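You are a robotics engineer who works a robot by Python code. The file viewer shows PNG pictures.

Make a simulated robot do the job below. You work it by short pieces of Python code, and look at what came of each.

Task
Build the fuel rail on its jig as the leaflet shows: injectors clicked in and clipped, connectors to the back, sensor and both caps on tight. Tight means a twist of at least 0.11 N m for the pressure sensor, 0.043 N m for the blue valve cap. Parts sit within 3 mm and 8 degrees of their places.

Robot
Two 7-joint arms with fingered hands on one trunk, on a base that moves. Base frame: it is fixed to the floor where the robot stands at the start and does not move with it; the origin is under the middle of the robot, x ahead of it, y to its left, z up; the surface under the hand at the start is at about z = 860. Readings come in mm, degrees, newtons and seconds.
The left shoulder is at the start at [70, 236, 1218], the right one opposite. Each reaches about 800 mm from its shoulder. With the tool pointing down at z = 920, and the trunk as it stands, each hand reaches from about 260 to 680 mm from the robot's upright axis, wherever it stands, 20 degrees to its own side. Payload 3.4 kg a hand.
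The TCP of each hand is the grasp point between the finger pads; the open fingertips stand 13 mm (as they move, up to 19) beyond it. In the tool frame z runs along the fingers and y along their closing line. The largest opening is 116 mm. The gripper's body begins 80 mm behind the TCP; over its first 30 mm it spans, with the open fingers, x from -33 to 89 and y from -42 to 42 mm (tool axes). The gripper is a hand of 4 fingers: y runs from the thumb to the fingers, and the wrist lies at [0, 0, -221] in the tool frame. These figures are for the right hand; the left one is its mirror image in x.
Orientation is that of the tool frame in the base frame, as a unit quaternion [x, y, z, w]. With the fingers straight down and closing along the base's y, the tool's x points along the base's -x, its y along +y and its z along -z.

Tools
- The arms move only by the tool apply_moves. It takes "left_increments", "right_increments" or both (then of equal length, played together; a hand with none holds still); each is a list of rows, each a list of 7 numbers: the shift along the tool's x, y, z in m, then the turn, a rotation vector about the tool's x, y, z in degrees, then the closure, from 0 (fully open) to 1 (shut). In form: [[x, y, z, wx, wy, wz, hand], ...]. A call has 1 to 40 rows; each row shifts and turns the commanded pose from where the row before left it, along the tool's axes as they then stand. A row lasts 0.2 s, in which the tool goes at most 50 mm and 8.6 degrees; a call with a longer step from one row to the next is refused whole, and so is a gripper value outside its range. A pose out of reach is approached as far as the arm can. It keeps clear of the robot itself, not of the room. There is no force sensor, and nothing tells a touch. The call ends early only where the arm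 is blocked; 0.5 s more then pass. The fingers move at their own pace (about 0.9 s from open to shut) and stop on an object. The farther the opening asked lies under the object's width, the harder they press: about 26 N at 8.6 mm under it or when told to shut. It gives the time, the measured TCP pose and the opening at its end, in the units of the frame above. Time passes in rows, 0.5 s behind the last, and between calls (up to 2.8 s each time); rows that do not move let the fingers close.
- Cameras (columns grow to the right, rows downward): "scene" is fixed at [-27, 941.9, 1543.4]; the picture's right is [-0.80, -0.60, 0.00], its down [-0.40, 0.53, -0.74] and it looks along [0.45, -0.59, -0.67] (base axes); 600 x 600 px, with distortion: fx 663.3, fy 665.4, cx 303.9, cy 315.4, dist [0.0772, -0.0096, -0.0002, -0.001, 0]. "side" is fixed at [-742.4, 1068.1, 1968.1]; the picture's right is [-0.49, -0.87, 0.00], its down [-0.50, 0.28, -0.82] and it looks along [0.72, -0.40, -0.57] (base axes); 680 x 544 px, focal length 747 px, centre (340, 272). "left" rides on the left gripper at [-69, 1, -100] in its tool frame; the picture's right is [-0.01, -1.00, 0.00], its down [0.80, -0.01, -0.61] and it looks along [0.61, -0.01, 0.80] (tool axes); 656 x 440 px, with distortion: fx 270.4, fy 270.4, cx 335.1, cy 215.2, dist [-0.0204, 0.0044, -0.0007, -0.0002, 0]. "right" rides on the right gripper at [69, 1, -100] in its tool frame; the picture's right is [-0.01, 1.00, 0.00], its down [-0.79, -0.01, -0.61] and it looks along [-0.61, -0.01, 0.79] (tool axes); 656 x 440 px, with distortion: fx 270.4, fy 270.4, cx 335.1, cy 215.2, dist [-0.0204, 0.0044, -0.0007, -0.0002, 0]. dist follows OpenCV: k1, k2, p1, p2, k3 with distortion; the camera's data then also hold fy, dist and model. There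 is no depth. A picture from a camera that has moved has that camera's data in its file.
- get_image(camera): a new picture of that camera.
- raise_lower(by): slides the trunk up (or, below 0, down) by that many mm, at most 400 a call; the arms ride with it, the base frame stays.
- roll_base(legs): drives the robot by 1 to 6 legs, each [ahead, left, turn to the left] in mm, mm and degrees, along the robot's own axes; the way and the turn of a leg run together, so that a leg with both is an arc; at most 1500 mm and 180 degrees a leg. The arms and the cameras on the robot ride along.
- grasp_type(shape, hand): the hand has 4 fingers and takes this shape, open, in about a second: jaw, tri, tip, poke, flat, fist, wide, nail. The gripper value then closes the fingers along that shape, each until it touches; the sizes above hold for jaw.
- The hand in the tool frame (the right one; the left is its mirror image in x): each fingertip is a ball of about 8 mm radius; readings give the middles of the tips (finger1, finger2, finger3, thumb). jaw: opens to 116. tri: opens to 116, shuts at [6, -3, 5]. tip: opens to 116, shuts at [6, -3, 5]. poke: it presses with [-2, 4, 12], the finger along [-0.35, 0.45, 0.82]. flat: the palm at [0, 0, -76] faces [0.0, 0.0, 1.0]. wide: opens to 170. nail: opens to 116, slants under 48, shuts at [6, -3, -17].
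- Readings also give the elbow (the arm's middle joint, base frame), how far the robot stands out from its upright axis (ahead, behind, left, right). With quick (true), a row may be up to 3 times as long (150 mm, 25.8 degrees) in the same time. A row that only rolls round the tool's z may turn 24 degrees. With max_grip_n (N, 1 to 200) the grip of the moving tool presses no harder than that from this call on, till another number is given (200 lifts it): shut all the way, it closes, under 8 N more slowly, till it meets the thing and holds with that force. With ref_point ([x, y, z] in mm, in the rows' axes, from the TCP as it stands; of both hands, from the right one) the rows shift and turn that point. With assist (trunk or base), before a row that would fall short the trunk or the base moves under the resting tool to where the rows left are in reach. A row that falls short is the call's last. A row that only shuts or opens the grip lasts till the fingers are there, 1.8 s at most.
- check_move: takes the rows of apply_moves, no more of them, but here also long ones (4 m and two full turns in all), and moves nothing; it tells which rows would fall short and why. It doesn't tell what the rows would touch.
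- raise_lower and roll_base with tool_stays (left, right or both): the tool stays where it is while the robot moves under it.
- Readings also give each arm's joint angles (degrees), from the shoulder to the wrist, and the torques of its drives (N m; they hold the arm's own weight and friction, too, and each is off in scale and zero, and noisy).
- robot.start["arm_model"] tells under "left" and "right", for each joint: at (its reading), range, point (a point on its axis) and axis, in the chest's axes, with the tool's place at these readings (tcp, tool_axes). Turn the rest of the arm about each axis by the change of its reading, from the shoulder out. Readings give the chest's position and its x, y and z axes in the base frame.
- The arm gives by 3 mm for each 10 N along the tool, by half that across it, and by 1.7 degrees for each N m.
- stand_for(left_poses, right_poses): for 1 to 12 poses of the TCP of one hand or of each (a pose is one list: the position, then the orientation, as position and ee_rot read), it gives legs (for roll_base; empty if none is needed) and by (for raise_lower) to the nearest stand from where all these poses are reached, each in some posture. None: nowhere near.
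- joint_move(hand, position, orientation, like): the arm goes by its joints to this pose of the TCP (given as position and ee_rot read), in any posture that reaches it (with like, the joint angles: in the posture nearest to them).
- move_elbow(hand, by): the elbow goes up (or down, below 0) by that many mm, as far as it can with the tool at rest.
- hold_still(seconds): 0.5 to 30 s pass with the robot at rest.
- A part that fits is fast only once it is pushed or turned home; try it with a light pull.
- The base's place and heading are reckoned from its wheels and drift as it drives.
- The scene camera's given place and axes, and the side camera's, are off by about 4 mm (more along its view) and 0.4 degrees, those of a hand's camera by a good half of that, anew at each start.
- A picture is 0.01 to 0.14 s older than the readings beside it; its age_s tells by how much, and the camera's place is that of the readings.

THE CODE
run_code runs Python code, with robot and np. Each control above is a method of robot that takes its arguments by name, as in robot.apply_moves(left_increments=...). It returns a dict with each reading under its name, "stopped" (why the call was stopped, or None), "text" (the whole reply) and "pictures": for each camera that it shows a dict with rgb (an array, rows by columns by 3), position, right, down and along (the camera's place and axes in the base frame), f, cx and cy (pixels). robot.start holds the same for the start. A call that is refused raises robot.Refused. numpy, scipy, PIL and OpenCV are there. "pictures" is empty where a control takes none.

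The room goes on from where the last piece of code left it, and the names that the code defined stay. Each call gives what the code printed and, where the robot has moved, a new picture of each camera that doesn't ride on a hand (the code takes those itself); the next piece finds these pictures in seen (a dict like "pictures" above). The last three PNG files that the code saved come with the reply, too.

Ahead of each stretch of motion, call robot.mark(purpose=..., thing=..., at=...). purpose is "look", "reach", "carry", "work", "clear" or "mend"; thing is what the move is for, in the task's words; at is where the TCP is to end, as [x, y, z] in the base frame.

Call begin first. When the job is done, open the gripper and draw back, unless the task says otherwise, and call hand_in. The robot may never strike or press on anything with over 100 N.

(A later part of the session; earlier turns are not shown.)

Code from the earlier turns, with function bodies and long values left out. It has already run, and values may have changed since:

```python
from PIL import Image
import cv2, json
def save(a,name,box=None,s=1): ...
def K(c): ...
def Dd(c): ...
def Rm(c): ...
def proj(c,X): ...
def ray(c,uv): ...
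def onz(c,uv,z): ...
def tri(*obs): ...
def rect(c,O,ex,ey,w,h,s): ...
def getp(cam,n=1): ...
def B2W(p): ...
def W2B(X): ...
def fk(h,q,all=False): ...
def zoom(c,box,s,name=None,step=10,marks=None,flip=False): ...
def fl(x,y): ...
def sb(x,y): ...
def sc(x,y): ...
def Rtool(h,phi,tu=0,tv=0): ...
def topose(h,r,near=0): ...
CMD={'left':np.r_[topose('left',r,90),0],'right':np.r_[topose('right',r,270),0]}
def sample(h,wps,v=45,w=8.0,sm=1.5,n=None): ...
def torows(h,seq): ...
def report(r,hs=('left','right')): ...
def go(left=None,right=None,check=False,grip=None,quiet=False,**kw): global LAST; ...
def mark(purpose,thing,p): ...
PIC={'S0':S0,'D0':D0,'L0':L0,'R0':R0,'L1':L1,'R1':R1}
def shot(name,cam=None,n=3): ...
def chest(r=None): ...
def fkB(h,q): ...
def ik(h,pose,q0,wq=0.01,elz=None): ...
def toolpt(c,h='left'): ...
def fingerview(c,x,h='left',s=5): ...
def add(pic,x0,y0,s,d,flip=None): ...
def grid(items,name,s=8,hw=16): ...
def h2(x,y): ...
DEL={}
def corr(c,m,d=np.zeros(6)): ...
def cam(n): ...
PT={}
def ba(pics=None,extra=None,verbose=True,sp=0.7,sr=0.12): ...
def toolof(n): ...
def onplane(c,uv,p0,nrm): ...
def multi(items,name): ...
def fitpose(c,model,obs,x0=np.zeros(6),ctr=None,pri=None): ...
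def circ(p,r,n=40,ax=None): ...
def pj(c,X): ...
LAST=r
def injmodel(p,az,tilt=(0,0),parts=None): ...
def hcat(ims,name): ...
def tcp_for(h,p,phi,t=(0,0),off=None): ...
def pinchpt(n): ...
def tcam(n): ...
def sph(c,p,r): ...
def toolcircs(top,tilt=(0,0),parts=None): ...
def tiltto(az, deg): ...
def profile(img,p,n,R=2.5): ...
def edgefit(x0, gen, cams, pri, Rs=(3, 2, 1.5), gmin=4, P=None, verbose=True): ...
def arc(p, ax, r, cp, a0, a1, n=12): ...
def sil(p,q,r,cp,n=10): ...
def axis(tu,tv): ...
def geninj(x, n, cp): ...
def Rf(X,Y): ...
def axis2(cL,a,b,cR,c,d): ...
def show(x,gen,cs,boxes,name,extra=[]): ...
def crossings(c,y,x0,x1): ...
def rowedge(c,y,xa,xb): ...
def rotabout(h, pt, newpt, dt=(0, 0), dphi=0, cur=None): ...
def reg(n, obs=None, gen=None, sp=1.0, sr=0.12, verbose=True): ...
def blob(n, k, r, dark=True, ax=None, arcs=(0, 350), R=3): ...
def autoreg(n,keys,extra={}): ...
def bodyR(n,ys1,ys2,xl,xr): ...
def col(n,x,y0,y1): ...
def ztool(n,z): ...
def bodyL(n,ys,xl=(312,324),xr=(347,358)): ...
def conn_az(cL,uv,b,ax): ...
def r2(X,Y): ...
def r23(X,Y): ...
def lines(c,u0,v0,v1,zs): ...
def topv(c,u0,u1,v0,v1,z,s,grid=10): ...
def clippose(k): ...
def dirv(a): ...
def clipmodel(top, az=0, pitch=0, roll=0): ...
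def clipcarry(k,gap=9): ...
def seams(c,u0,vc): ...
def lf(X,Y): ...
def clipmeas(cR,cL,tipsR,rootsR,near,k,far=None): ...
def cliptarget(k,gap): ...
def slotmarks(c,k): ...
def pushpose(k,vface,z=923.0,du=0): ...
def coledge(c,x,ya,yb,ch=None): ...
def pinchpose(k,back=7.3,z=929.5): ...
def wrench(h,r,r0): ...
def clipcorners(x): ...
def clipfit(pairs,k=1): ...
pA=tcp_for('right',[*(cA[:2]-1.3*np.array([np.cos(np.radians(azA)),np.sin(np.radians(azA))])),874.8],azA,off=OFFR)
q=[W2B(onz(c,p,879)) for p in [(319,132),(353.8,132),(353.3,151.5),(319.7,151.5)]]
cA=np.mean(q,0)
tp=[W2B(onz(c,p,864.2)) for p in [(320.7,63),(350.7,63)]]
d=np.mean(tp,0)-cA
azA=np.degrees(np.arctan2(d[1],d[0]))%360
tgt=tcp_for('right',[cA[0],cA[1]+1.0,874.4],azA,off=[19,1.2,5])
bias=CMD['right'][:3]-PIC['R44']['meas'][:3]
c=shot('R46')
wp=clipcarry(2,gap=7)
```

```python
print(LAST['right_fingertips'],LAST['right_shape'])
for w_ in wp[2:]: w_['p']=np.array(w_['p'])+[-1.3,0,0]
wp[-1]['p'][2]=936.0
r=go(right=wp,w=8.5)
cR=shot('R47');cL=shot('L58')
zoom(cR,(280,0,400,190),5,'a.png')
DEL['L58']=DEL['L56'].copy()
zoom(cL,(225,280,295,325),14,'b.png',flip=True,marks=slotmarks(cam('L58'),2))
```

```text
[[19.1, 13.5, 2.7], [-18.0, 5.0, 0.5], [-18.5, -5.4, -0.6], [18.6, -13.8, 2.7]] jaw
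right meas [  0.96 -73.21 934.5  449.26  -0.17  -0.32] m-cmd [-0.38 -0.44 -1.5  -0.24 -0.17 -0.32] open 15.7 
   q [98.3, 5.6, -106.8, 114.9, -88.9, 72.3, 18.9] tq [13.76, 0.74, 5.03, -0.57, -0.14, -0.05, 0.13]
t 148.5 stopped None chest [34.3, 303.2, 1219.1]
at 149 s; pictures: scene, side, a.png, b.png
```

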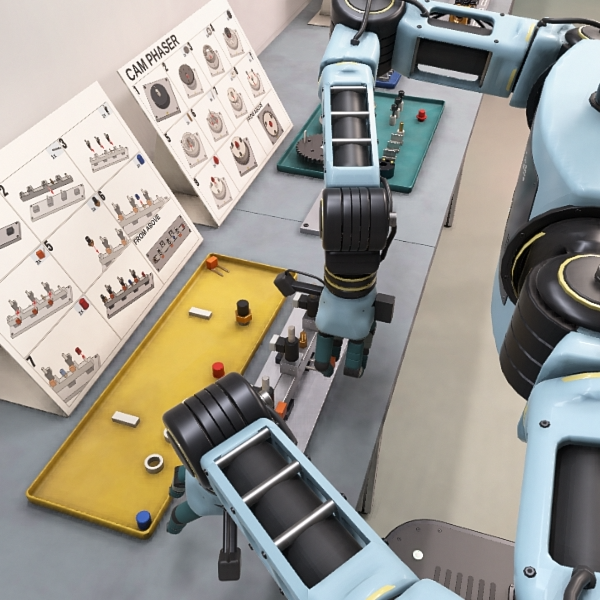

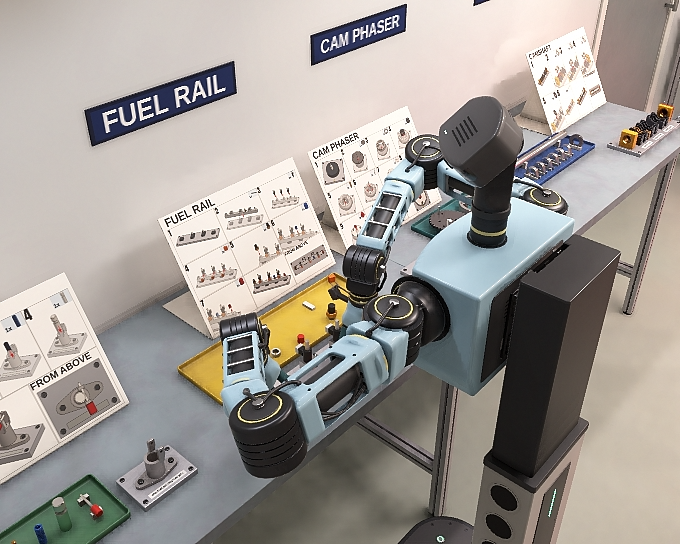

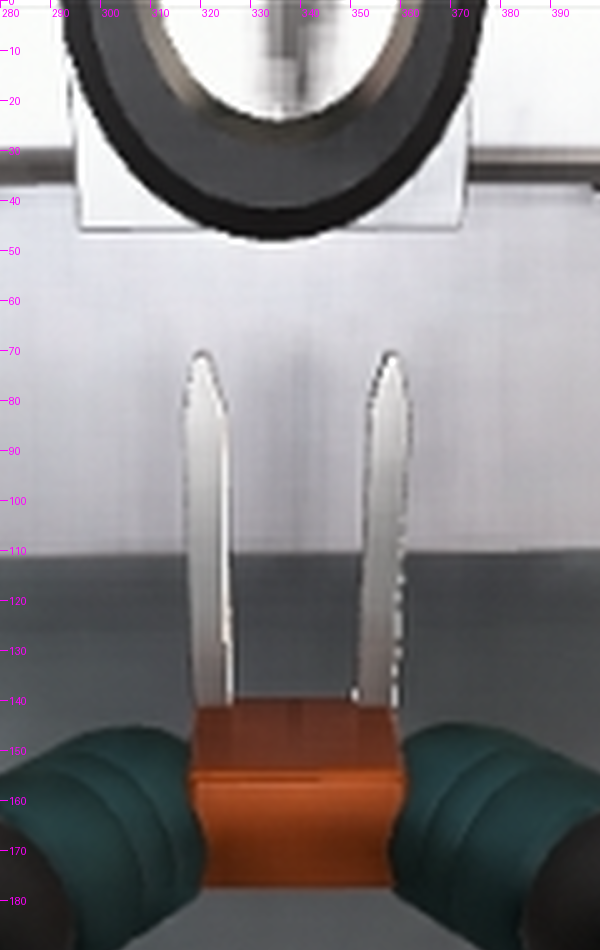

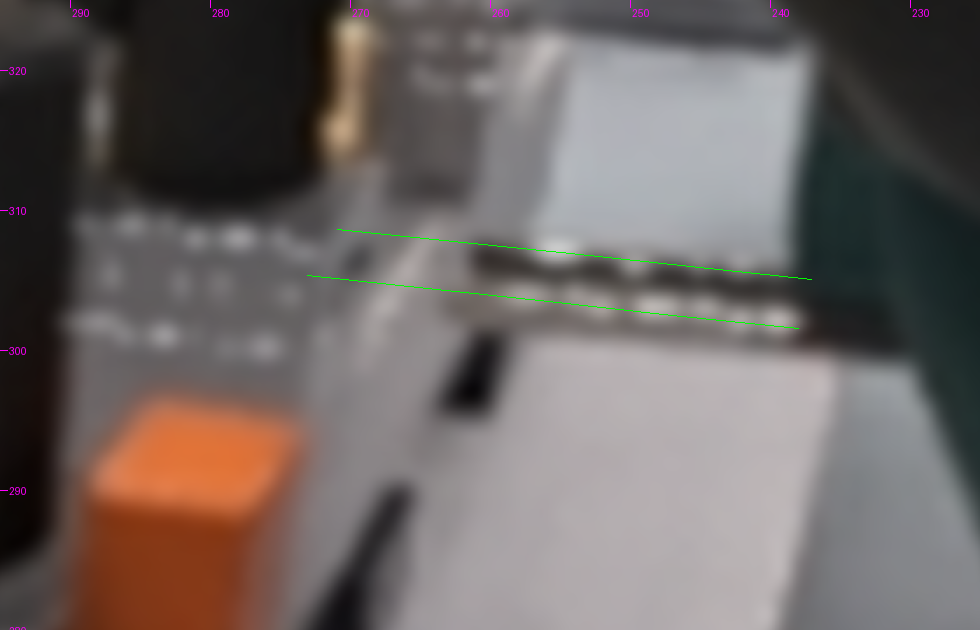

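```python
def shiftreg(n,ref,box):
    # picture shift of a static patch between two pictures of the parked camera
    x0,y0,x1,y1=box
    a=cv2.cvtColor(PIC[ref]['rgb'][y0:y1,x0:x1],cv2.COLOR_RGB2GRAY).astype(np.float32);b=cv2.cvtColor(PIC[n]['rgb'][y0:y1,x0:x1],cv2.COLOR_RGB2GRAY).astype(np.float32)
    M=np.eye(2,3,dtype=np.float32);cc,M=cv2.findTransformECC(a,b,M,cv2.MOTION_TRANSLATION,(3,100,1e-5),None,3)
    return M[:,2],cc
print(shiftreg('L58','L56',(280,262,335,322)),shiftreg('L58','L56',(305,195,345,260)))
sh,_=shiftreg('L58','L56',(280,262,335,322))
c56=cam('L56')
obs={k:tuple(np.ravel(pj(c56,PT[k]))+sh) for k in ['q1FL','q1BL','q2FL','q2BL']}
cL=reg('L58',obs)
DEL['R47']=DEL['R43'].copy()
cR=reg('R47',dict(q2FL=(295.7,45.6),q2FR=(372.4,45.3)))
tm,a,b,d=clipmeas(cR,cL,[(320.3,70.3),(358.6,70.2)],[(322.4,140.5),(355.5,140.5)],[(263.8,302.9),(240,301.3)],2,far=[(261.5,306.5),(240,304.7)])
zoom(PIC['L58'],(225,290,295,320),14,'b.png',flip=True,marks=slotmarks(cL,2)+[np.ravel(pj(cL,PT[k])) for k in ['q2FL','q2FR','q2BL']])
zoom(PIC['L44'],(245,262,315,292),14,'a.png',flip=True,marks=slotmarks(cam('L44'),1)+[np.ravel(pj(cam('L44'),PT[k])) for k in ['q1FL','q1FR']])
```

```text
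(array([0.13, 0.12], dtype=float32), 0.9897381068528459) (array([0.  , 0.16], dtype=float32), 0.9943737121833646)
L58 reg [ 0.67  0.12  0.48 -0.01 -0.02  0.02] {'q1FL': [0.1, 0.1], 'q1BL': [0.1, 0.1], 'q2FL': [-0.0, -0.0], 'q2BL': [-0.0, -0.1]}
R47 reg [-1.61 -0.57  1.   -0.01  0.03  0.04] {'q2FL': [-0.1, 0.4], 'q2FR': [0.1, -0.2]}
tips [array([ -4.27, -22.47, 919.52]), array([ 10.1 , -22.71, 919.52])] spacing 14.37052259185469
du 1.7799259608556168 gap 8.618754004998527 yaw 89.00560547089559 near prong [ -4.27 -22.9  919.52] [ -4.72 -48.49 920.74] pitch up -2.7435939524271786
far prong [array([ 10.09, -23.39, 919.77]), array([  9.67, -47.44, 920.42])]
at 149 s; pictures: b.png, a.png
```

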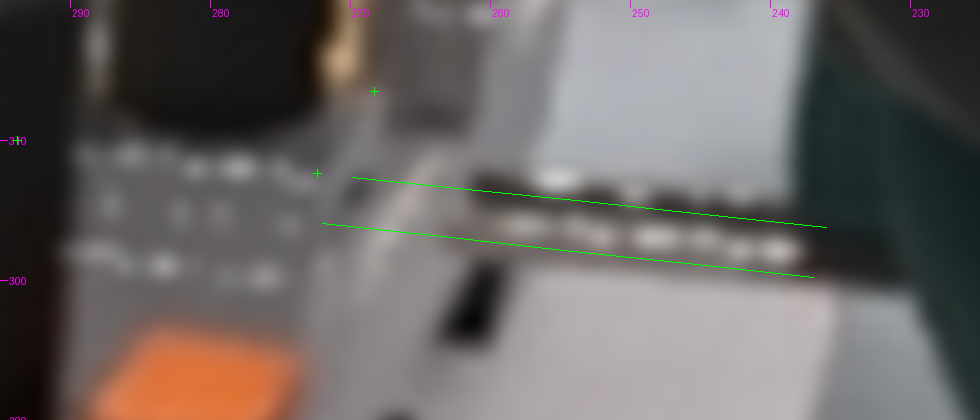

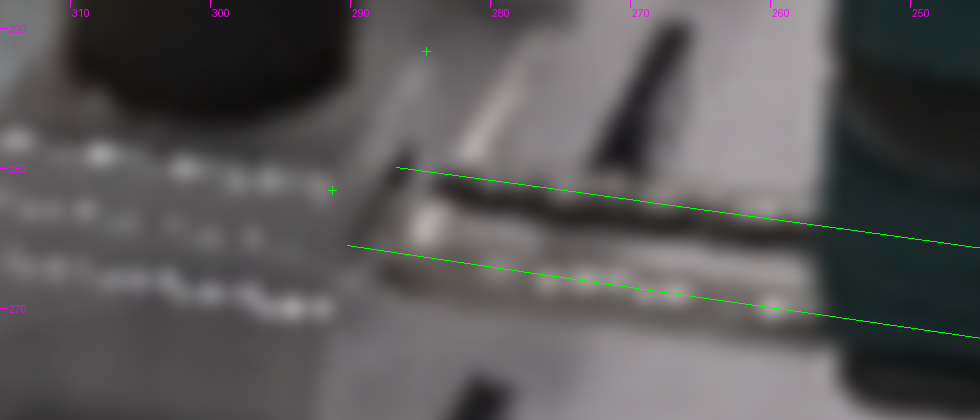

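```python
tm[2]=919.6
w1=rotabout('right',tm,cliptarget(2,2.5),dt=(2,0),dphi=0.4);print(w1)
r=go(right=[dict(**w1,v=3)],sm=1.0)
cR=shot('R48');cL=shot('L59')
def leftreg(n,ref='L56'):
    sh,cc=shiftreg(n,ref,(300,262,335,322));c0=cam(ref)
    return reg(n,{k:tuple(np.ravel(pj(c0,PT[k]))+sh) for k in ['q1FL','q1BL','q2FL','q2BL']},verbose=False)
cL=leftreg('L59')
zoom(cR,(280,20,400,190),5,'a.png')
zoom(cL,(225,290,295,320),14,'b.png',flip=True,marks=slotmarks(cL,2))
```

```text
{'p': array([ -0.19, -67.21, 934.89]), 'phi': np.float64(449.9), 't': array([2., 0.])}
right meas [  0.43 -67.01 934.6  449.73   1.81  -0.3 ] m-cmd [ 0.62  0.2  -0.29 -0.17 -0.19 -0.3 ] open 15.7 
   q [98.8, 5.1, -107.3, 115.1, -90.6, 72.1, 19.5] tq [14.58, 0.84, 4.96, -0.55, -0.17, 0.0, 0.17]
t 149.6 stopped None chest [34.3, 303.2, 1219.1]
at 150 s; pictures: scene, side, a.png, b.png
```

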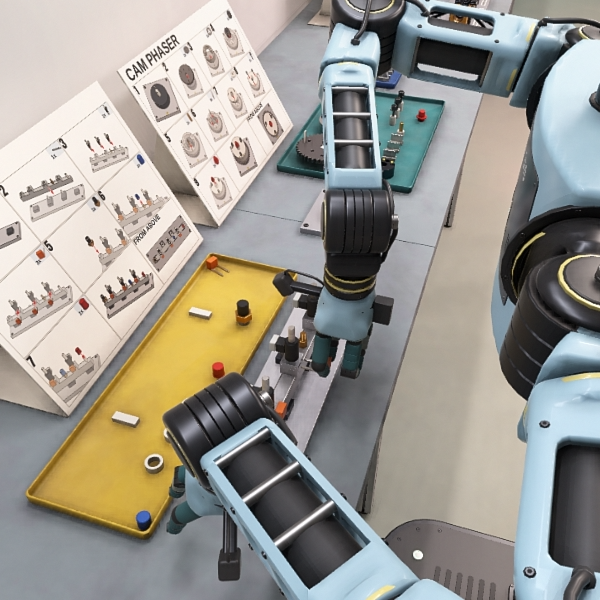

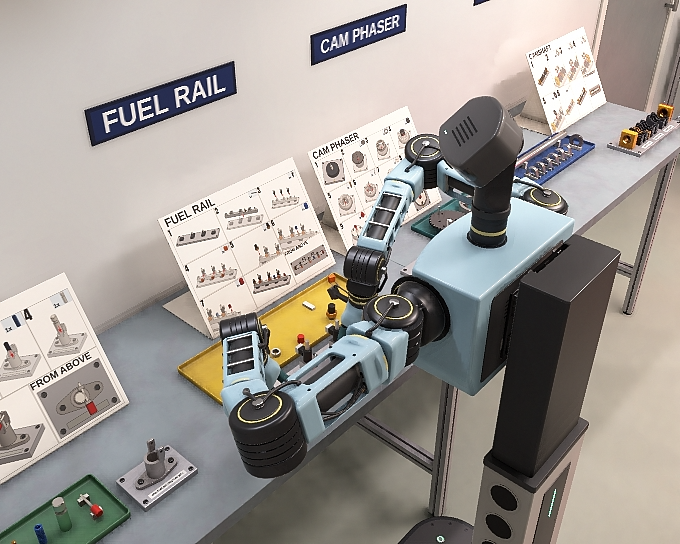

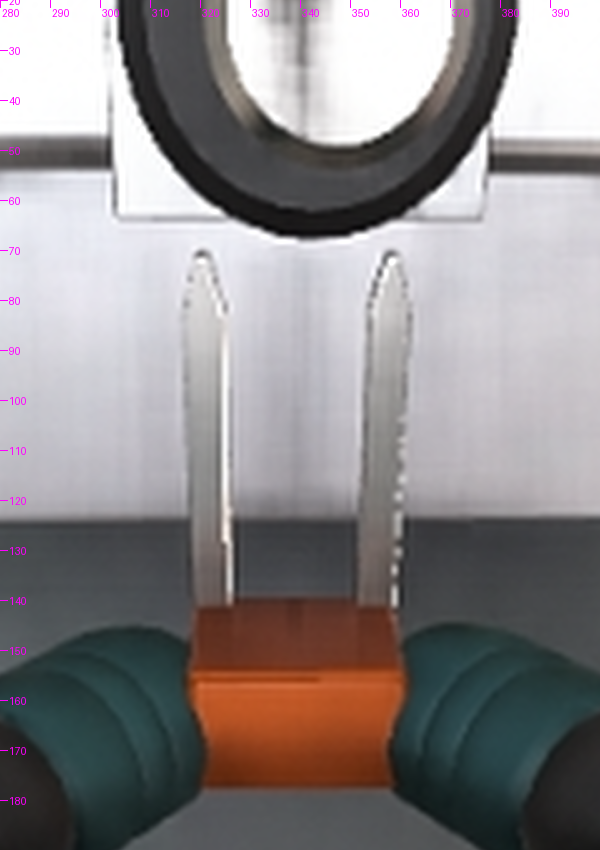

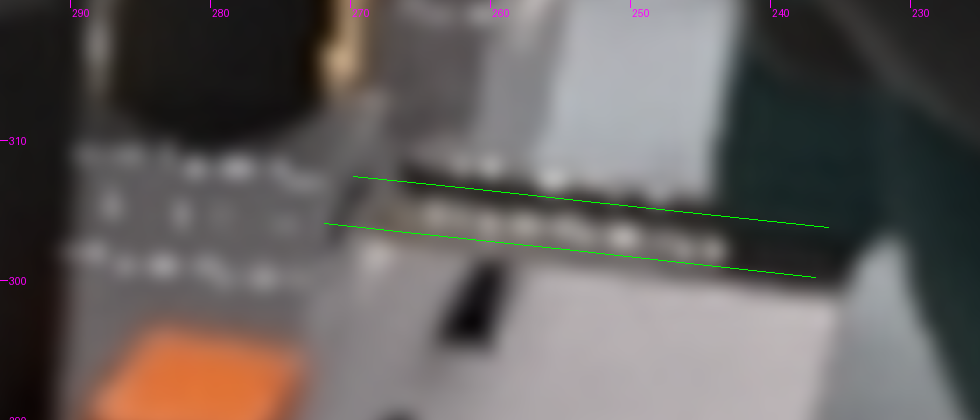

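```python
mark('work','clip 2: push into the slot',[0,-36,934])
r0=LAST
r=go(right=[dict(d=[0.1,1.5,-1.0],v=2),dict(d=[0.1,14,0],v=4)],sm=1.0)
print(wrench('right',r,r0))
cR=shot('R49');cL=shot('L60');cL=leftreg('L60')
zoom(cR,(280,20,400,190),5,'a.png')
zoom(cL,(225,290,295,320),14,'b.png',flip=True,marks=slotmarks(cL,2))
```

```text
right meas [ -1.35 -52.68 934.8  449.84   1.69  -0.28] m-cmd [-1.36 -0.97  0.91 -0.06 -0.31 -0.28] open 15.2 
   q [98.6, 5.4, -107.3, 112.6, -90.1, 72.3, 16.7] tq [14.41, 0.82, 5.78, -1.27, -0.38, -0.16, 0.08]
t 151.1 stopped None chest [34.3, 302.8, 1219.1]
(array([-1.14,  1.01,  0.97]), array([-0.07, -0.03,  0.08]))
at 151 s; pictures: scene, side, a.png, b.png
```

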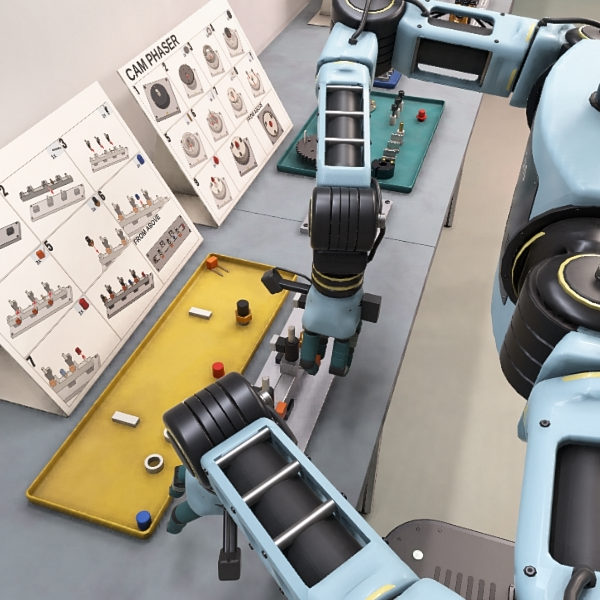

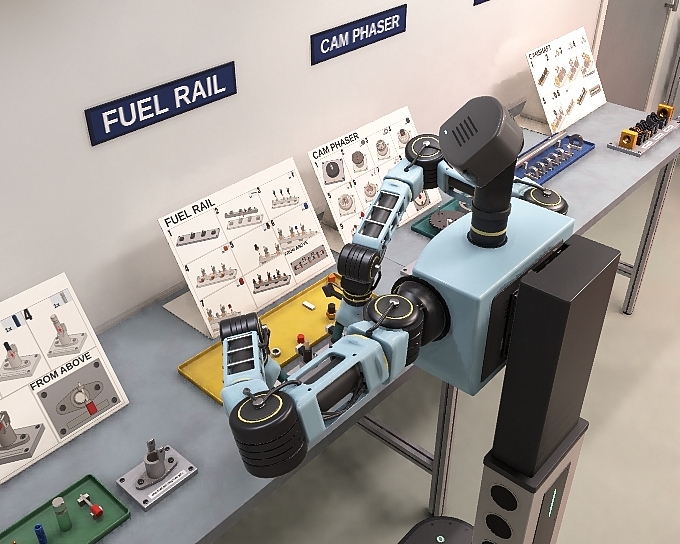

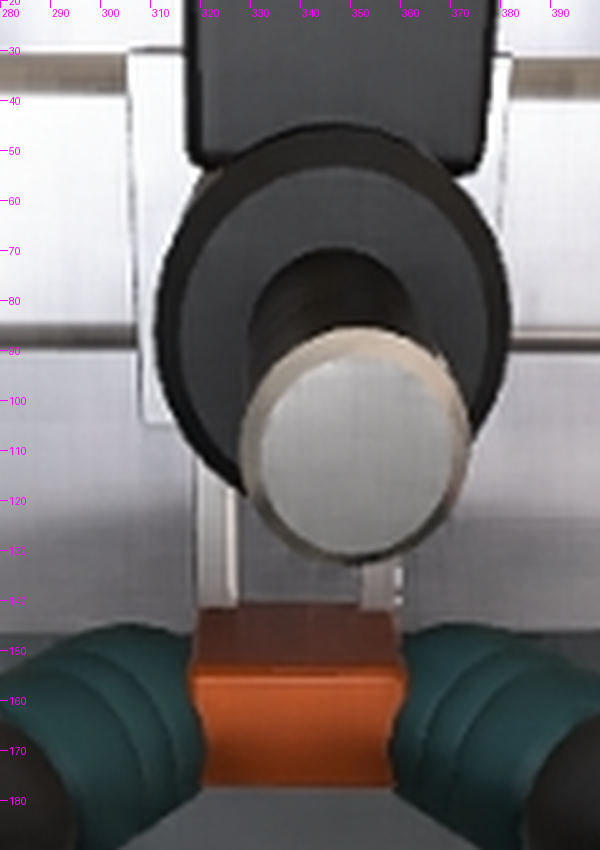

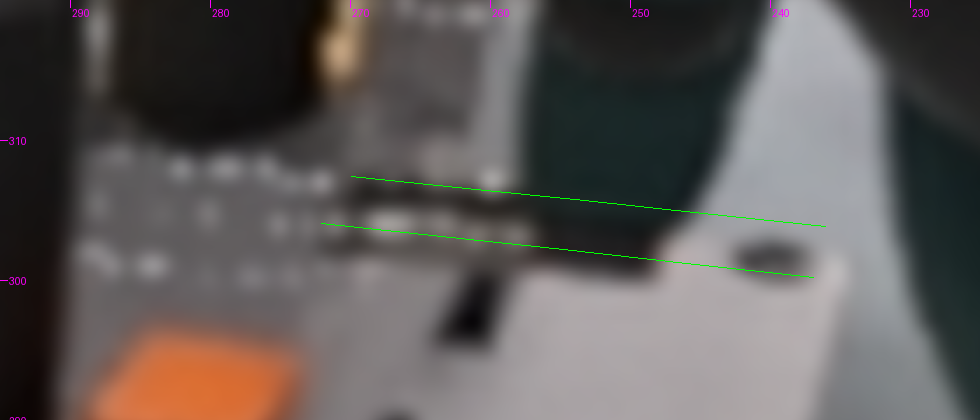

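```python
r=go(right=[dict(d=[1.0,2,0],v=2),dict(d=[0.2,9,0],v=3.5)],sm=1.0)
print(wrench('right',r,r0))
cR=shot('R50');cL=shot('L61');cL=leftreg('L61')
zoom(cR,(280,20,400,190),5,'a.png')
zoom(cL,(225,290,295,320),14,'b.png',flip=True,marks=slotmarks(cL,2))
```

```text
right meas [  1.   -41.75 934.1  449.96   1.71  -0.17] m-cmd [-0.21 -1.04  0.21  0.06 -0.29 -0.17] open 15.3 
   q [98.4, 6.4, -107.4, 111.3, -89.8, 72.2, 14.3] tq [14.8, 1.02, 5.43, -1.02, -0.16, 0.09, 0.09]
t 152.7 stopped None chest [34.3, 303.2, 1219.1]
(array([0.31, 0.45, 1.71]), array([-0.09, -0.02,  0.07]))
at 153 s; pictures: scene, side, a.png, b.png
```

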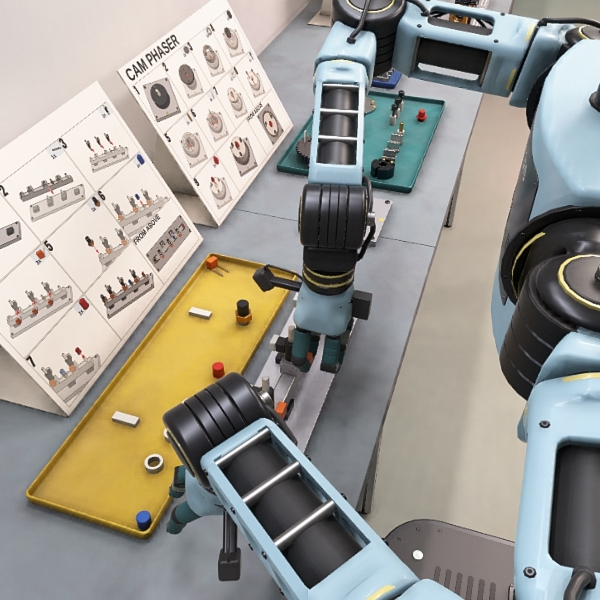

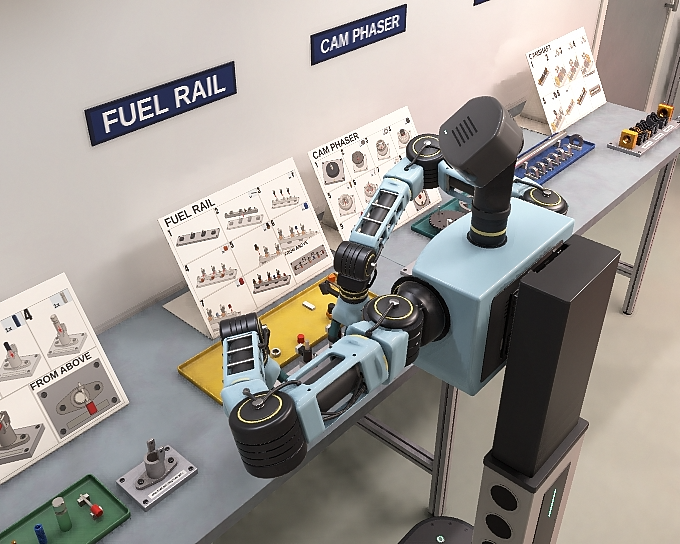

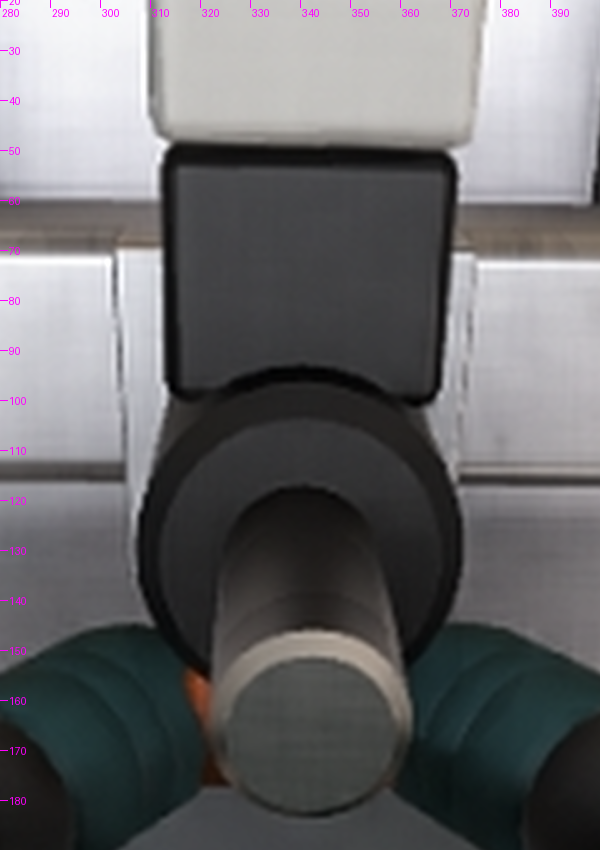

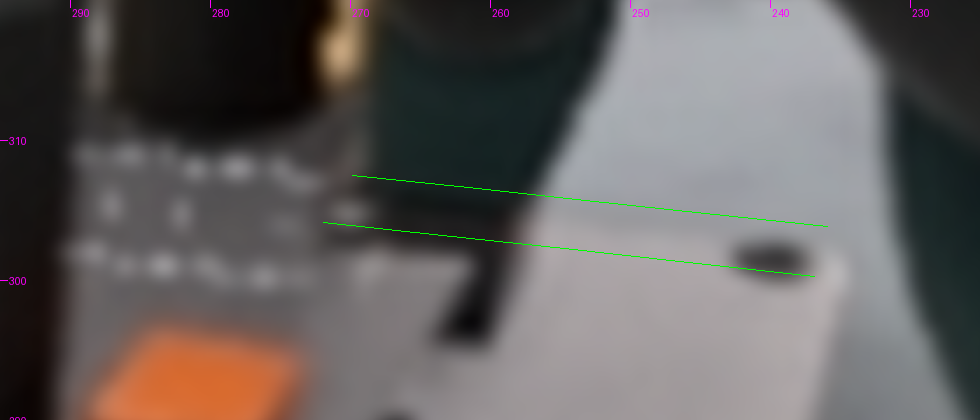

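```python
r=go(right=[dict(d=[0,10,0],v=2.5)],sm=1.0)
print(wrench('right',r,r0))
cR=shot('R51');cL=shot('L62');cL=leftreg('L62')
hcat([zoom(PIC[n],(280,20,400,220),5) for n in ['R50','R51']],'a.png')
zoom(cL,(225,290,295,320),14,'b.png',flip=True,marks=slotmarks(cL,2))
```

```text
right meas [ -0.35 -35.48 935.1  449.84   1.58  -0.26] m-cmd [-1.56 -4.77  1.21 -0.06 -0.42 -0.26] open 15.3 
   q [98.1, 6.4, -107.4, 109.5, -89.2, 72.4, 12.5] tq [17.71, 1.9, 4.6, -3.38, -2.59, 0.27, 0.08]
t 154.0 stopped None chest [29.8, 302.9, 1219.5]
(array([-1.35,  9.82, -1.93]), array([ 0.26, -0.03,  0.1 ]))
at 154 s; pictures: scene, side, a.png, b.png
```

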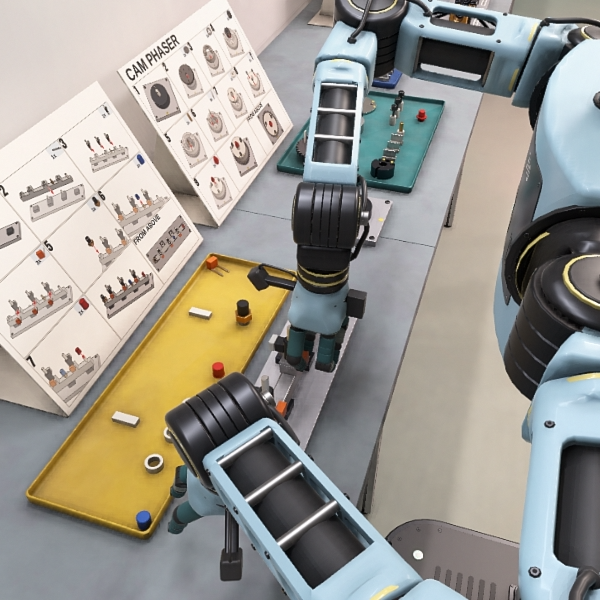

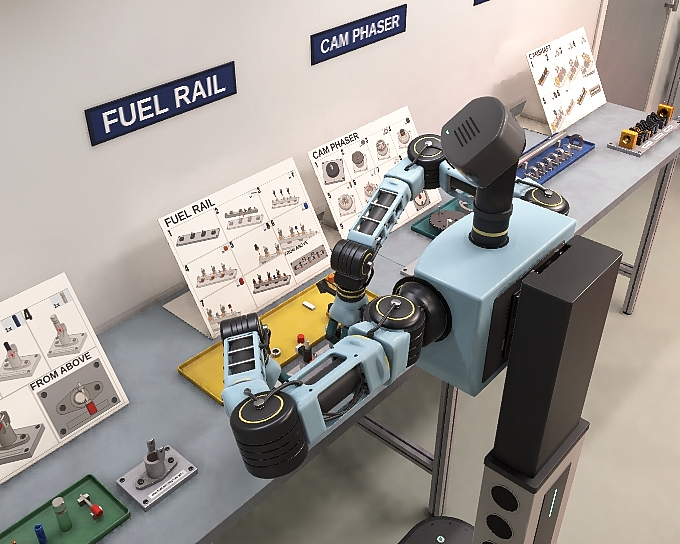

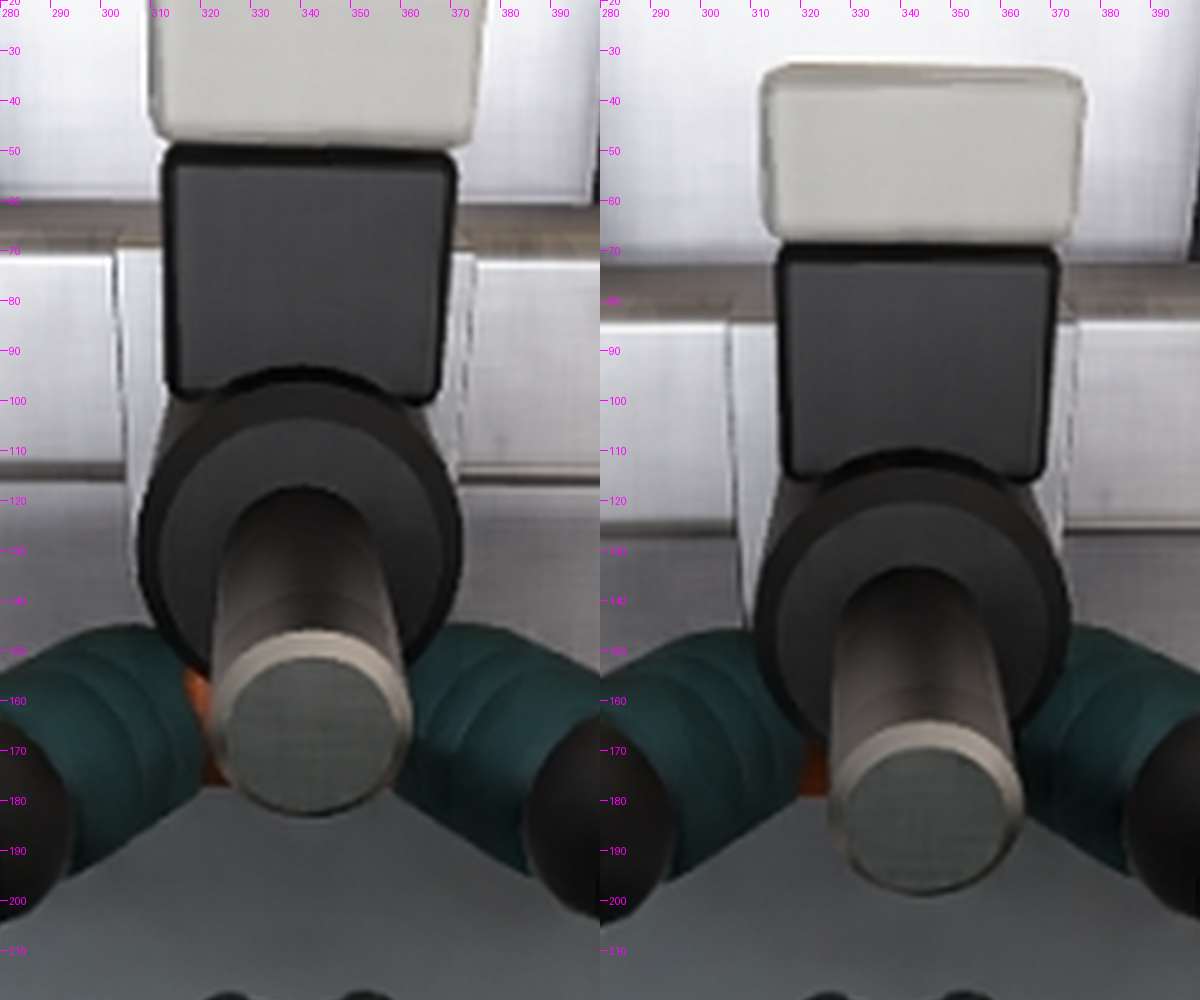

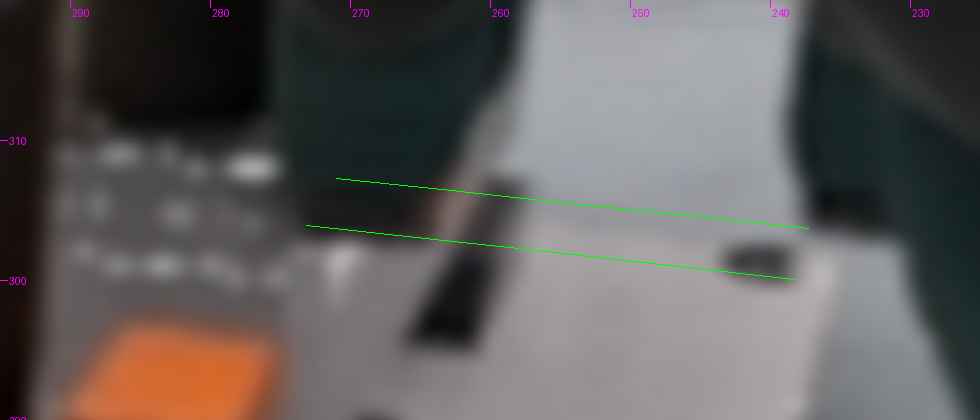

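```python
DEL['R51']=DEL['R47'].copy()
cR=reg('R51',dict(q2BL=(306,84.3),q2BR=(375.2,84.8)))
print('block rear',W2B(onz(cR,(322,179),935)),'face',PT['jcup2'][1]-12)
r=go(right=[dict(d=[0.3,-6.0,0],v=2.5)],sm=1.0)
print(wrench('right',r,r0))
cR=shot('R52');cL=shot('L63');cL=leftreg('L63')
hcat([zoom(PIC[n],(280,20,400,220),5) for n in ['R51','R52']],'a.png')
zoom(cL,(225,290,295,320),14,'b.png',flip=True,marks=slotmarks(cL,2))
```

```text
R51 reg [-2.8  -0.26  2.2  -0.    0.03  0.03] {'q2BL': [-0.2, 0.4], 'q2BR': [0.2, -0.3]}
block rear [ -6.74 -24.62 935.  ] face -13.975623225353127
right meas [  0.46 -37.45 933.7  449.84   1.71  -0.17] m-cmd [-1.05 -0.74 -0.19 -0.06 -0.29 -0.17] open 15.3 
   q [98.2, 6.5, -107.5, 110.4, -89.7, 72.3, 13.4] tq [16.12, 1.41, 5.19, -1.47, -0.66, 0.24, 0.17]
t 155.3 stopped None chest [33.6, 303.1, 1219.1]
(array([0.49, 2.44, 1.81]), array([ 0.01, -0.01,  0.  ]))
at 156 s; pictures: scene, side, a.png, b.png
```

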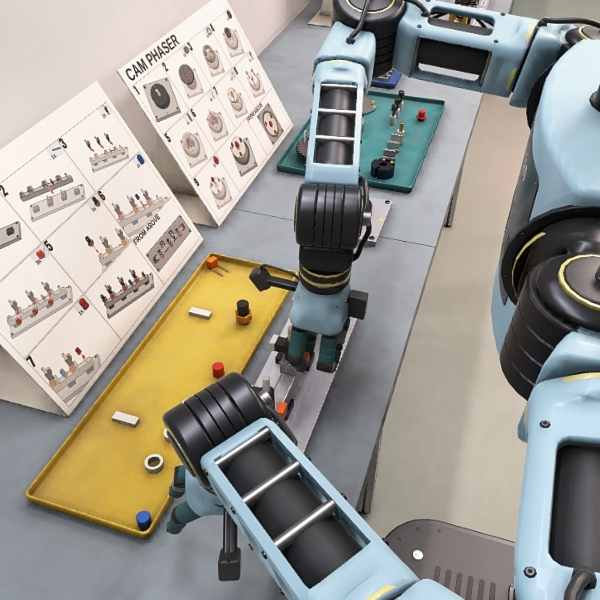

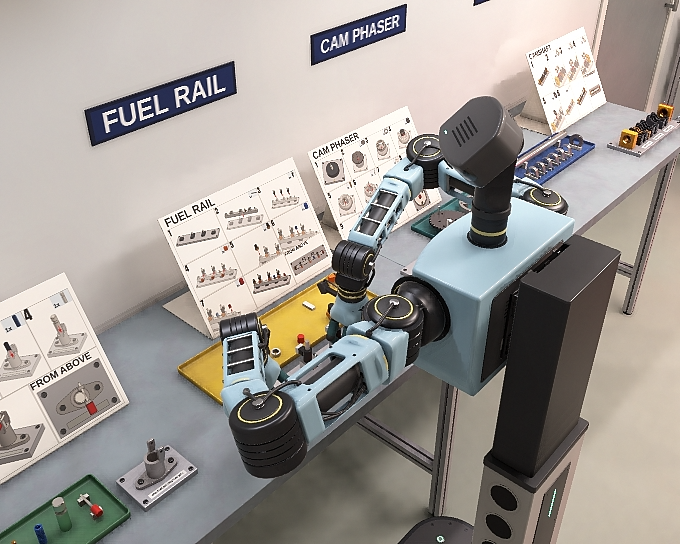

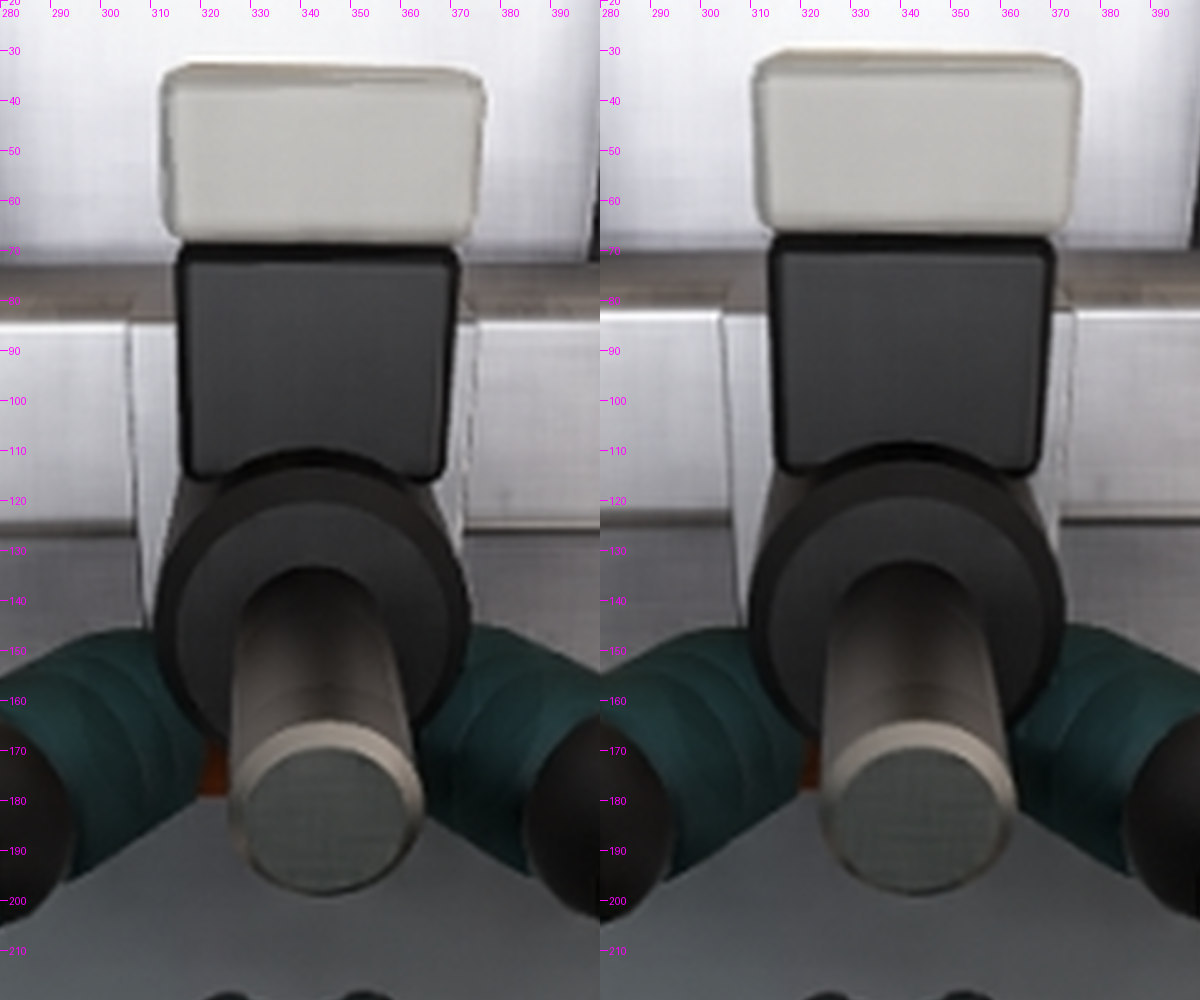

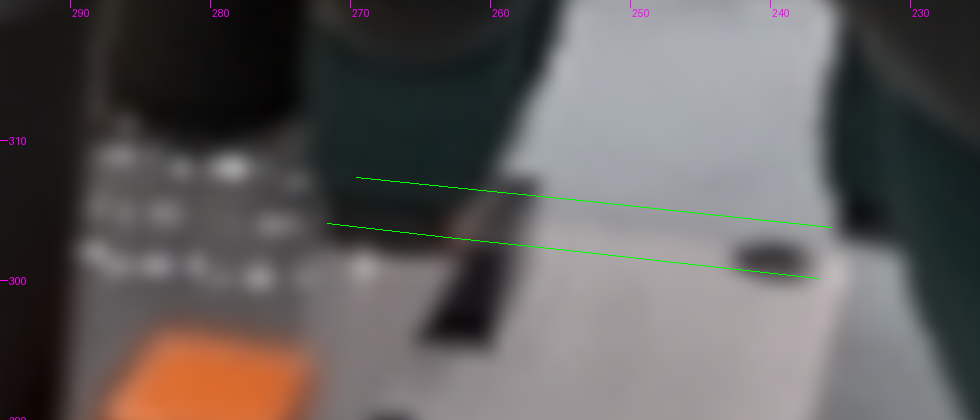

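```python
r=go(right=[dict(d=[0.2,-3.2,0],v=1.5)],sm=1.0)
print(wrench('right',r,r0))
cR=shot('R53');cL=shot('L64');cL=leftreg('L64')
hcat([zoom(PIC[n],(280,20,400,220),5) for n in ['R52','R53']],'a.png')
zoom(cL,(225,290,295,320),14,'b.png',flip=True,marks=slotmarks(cL,2))
```

```text
right meas [  0.92 -39.19 932.   449.84   1.83  -0.19] m-cmd [-0.79  0.72 -1.89 -0.06 -0.17 -0.19] open 15.3 
   q [98.2, 6.3, -107.6, 110.9, -90.1, 72.2, 14.1] tq [14.05, 0.44, 5.35, -1.06, -0.11, 0.0, 0.14]
t 160.1 stopped None chest [33.9, 303.0, 1219.1]
(array([-0.22,  0.17,  0.46]), array([-0.08, -0.05,  0.02]))
at 160 s; pictures: scene, side, a.png, b.png
```

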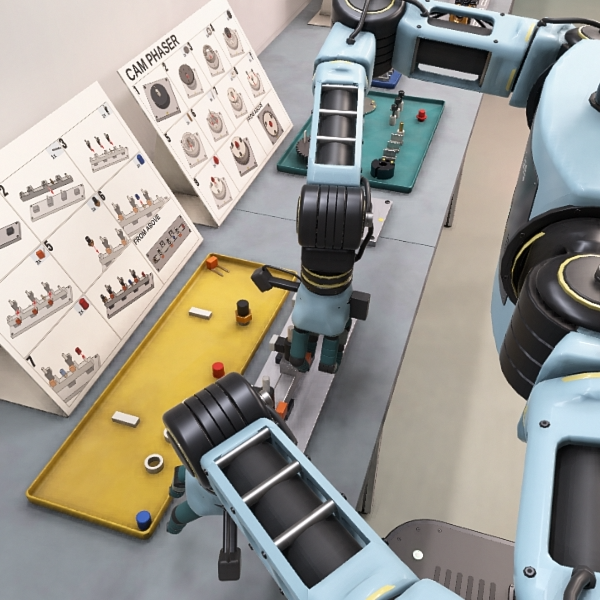

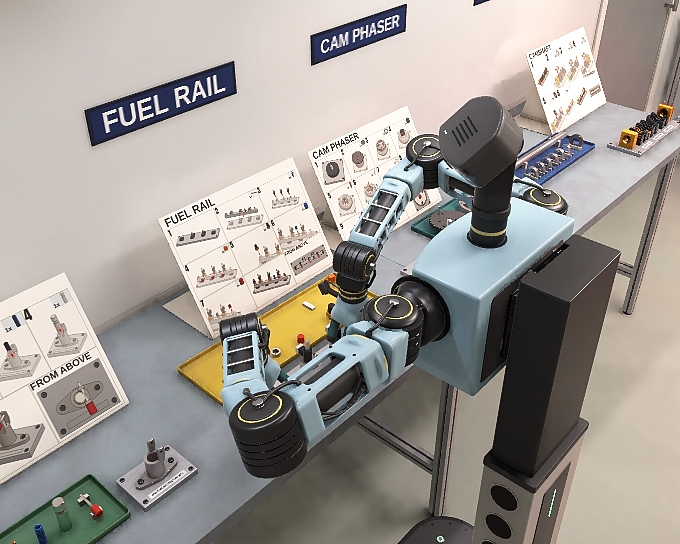

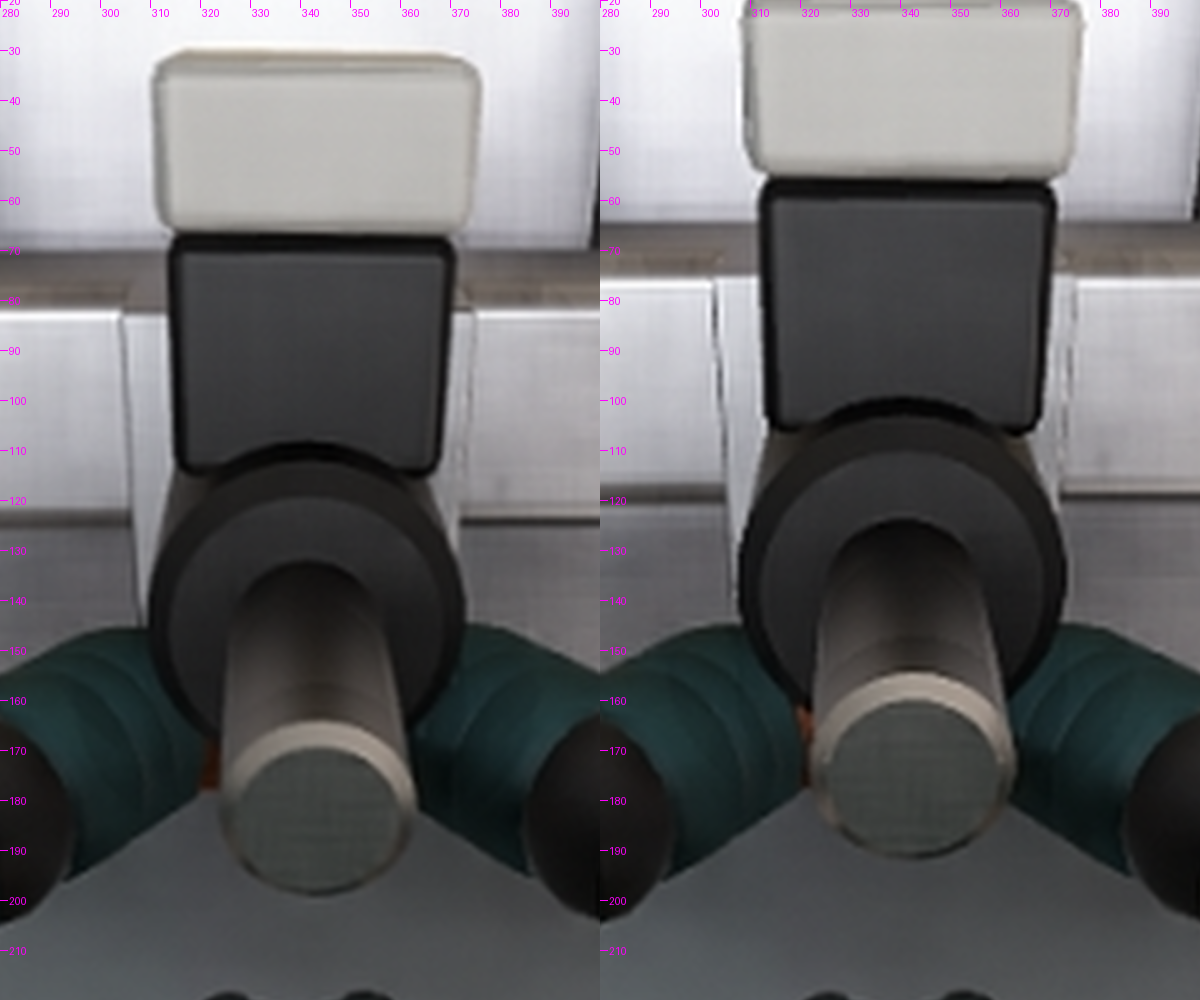

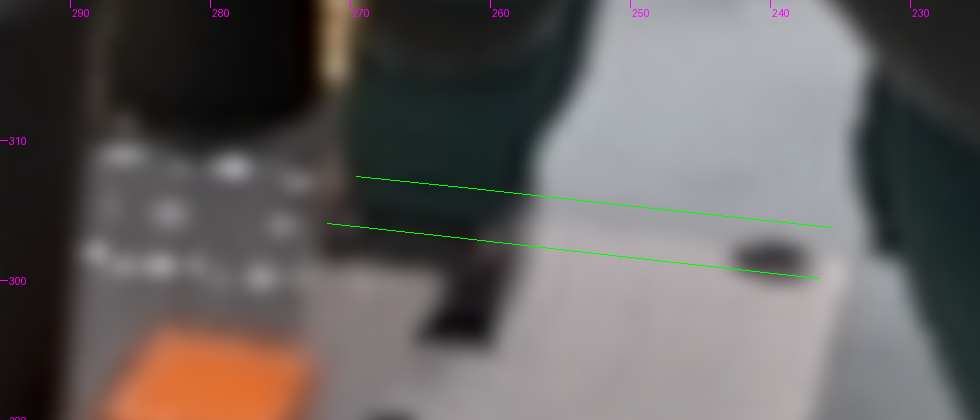

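```python
r=go(right=[dict(d=[0,5.0,0.3],v=2.5)],sm=1.0)
print(wrench('right',r,r0))
cR=shot('R54')
mark('clear','clip 2',[1.7,-55,945])
r=go(right=[dict(o=25,n=1.5),dict(d=[0,-4,0],v=4),dict(d=[0,-16,6],v=12)],sm=0.8)
cR=shot('R55');cL=shot('L65');cL=leftreg('L65')
hcat([zoom(PIC[n],(280,0,400,220),5) for n in ['R54','R55']],'a.png')
hcat([zoom(PIC[n],(250,260,325,325),10,flip=True) for n in ['L57','L65']],'b.png')
```

```text
right meas [  0.71 -37.95 932.9  449.84   1.69  -0.28] m-cmd [-1.   -3.04 -1.29 -0.06 -0.31 -0.28] open 15.2 
   q [98.1, 6.4, -107.5, 110.1, -89.7, 72.3, 13.2] tq [15.71, 1.48, 5.33, -1.85, -1.07, 0.02, 0.06]
t 161.0 stopped None chest [32.1, 303.5, 1218.5]
(array([-0.88,  3.84,  0.28]), array([ 0.03, -0.01,  0.1 ]))
right meas [ -0.16 -55.4  940.6  449.84   1.94  -0.21] m-cmd [-1.87 -0.49  0.41 -0.06 -0.06 -0.21] open 24.1 
   q [99.0, 5.9, -106.5, 113.4, -89.7, 72.9, 17.0] tq [14.01, 0.87, 5.14, -0.77, 0.01, 0.09, 0.12]
t 163.4 stopped None chest [32.7, 304.1, 1219.5]
at 163 s; pictures: scene, side, a.png, b.png
```

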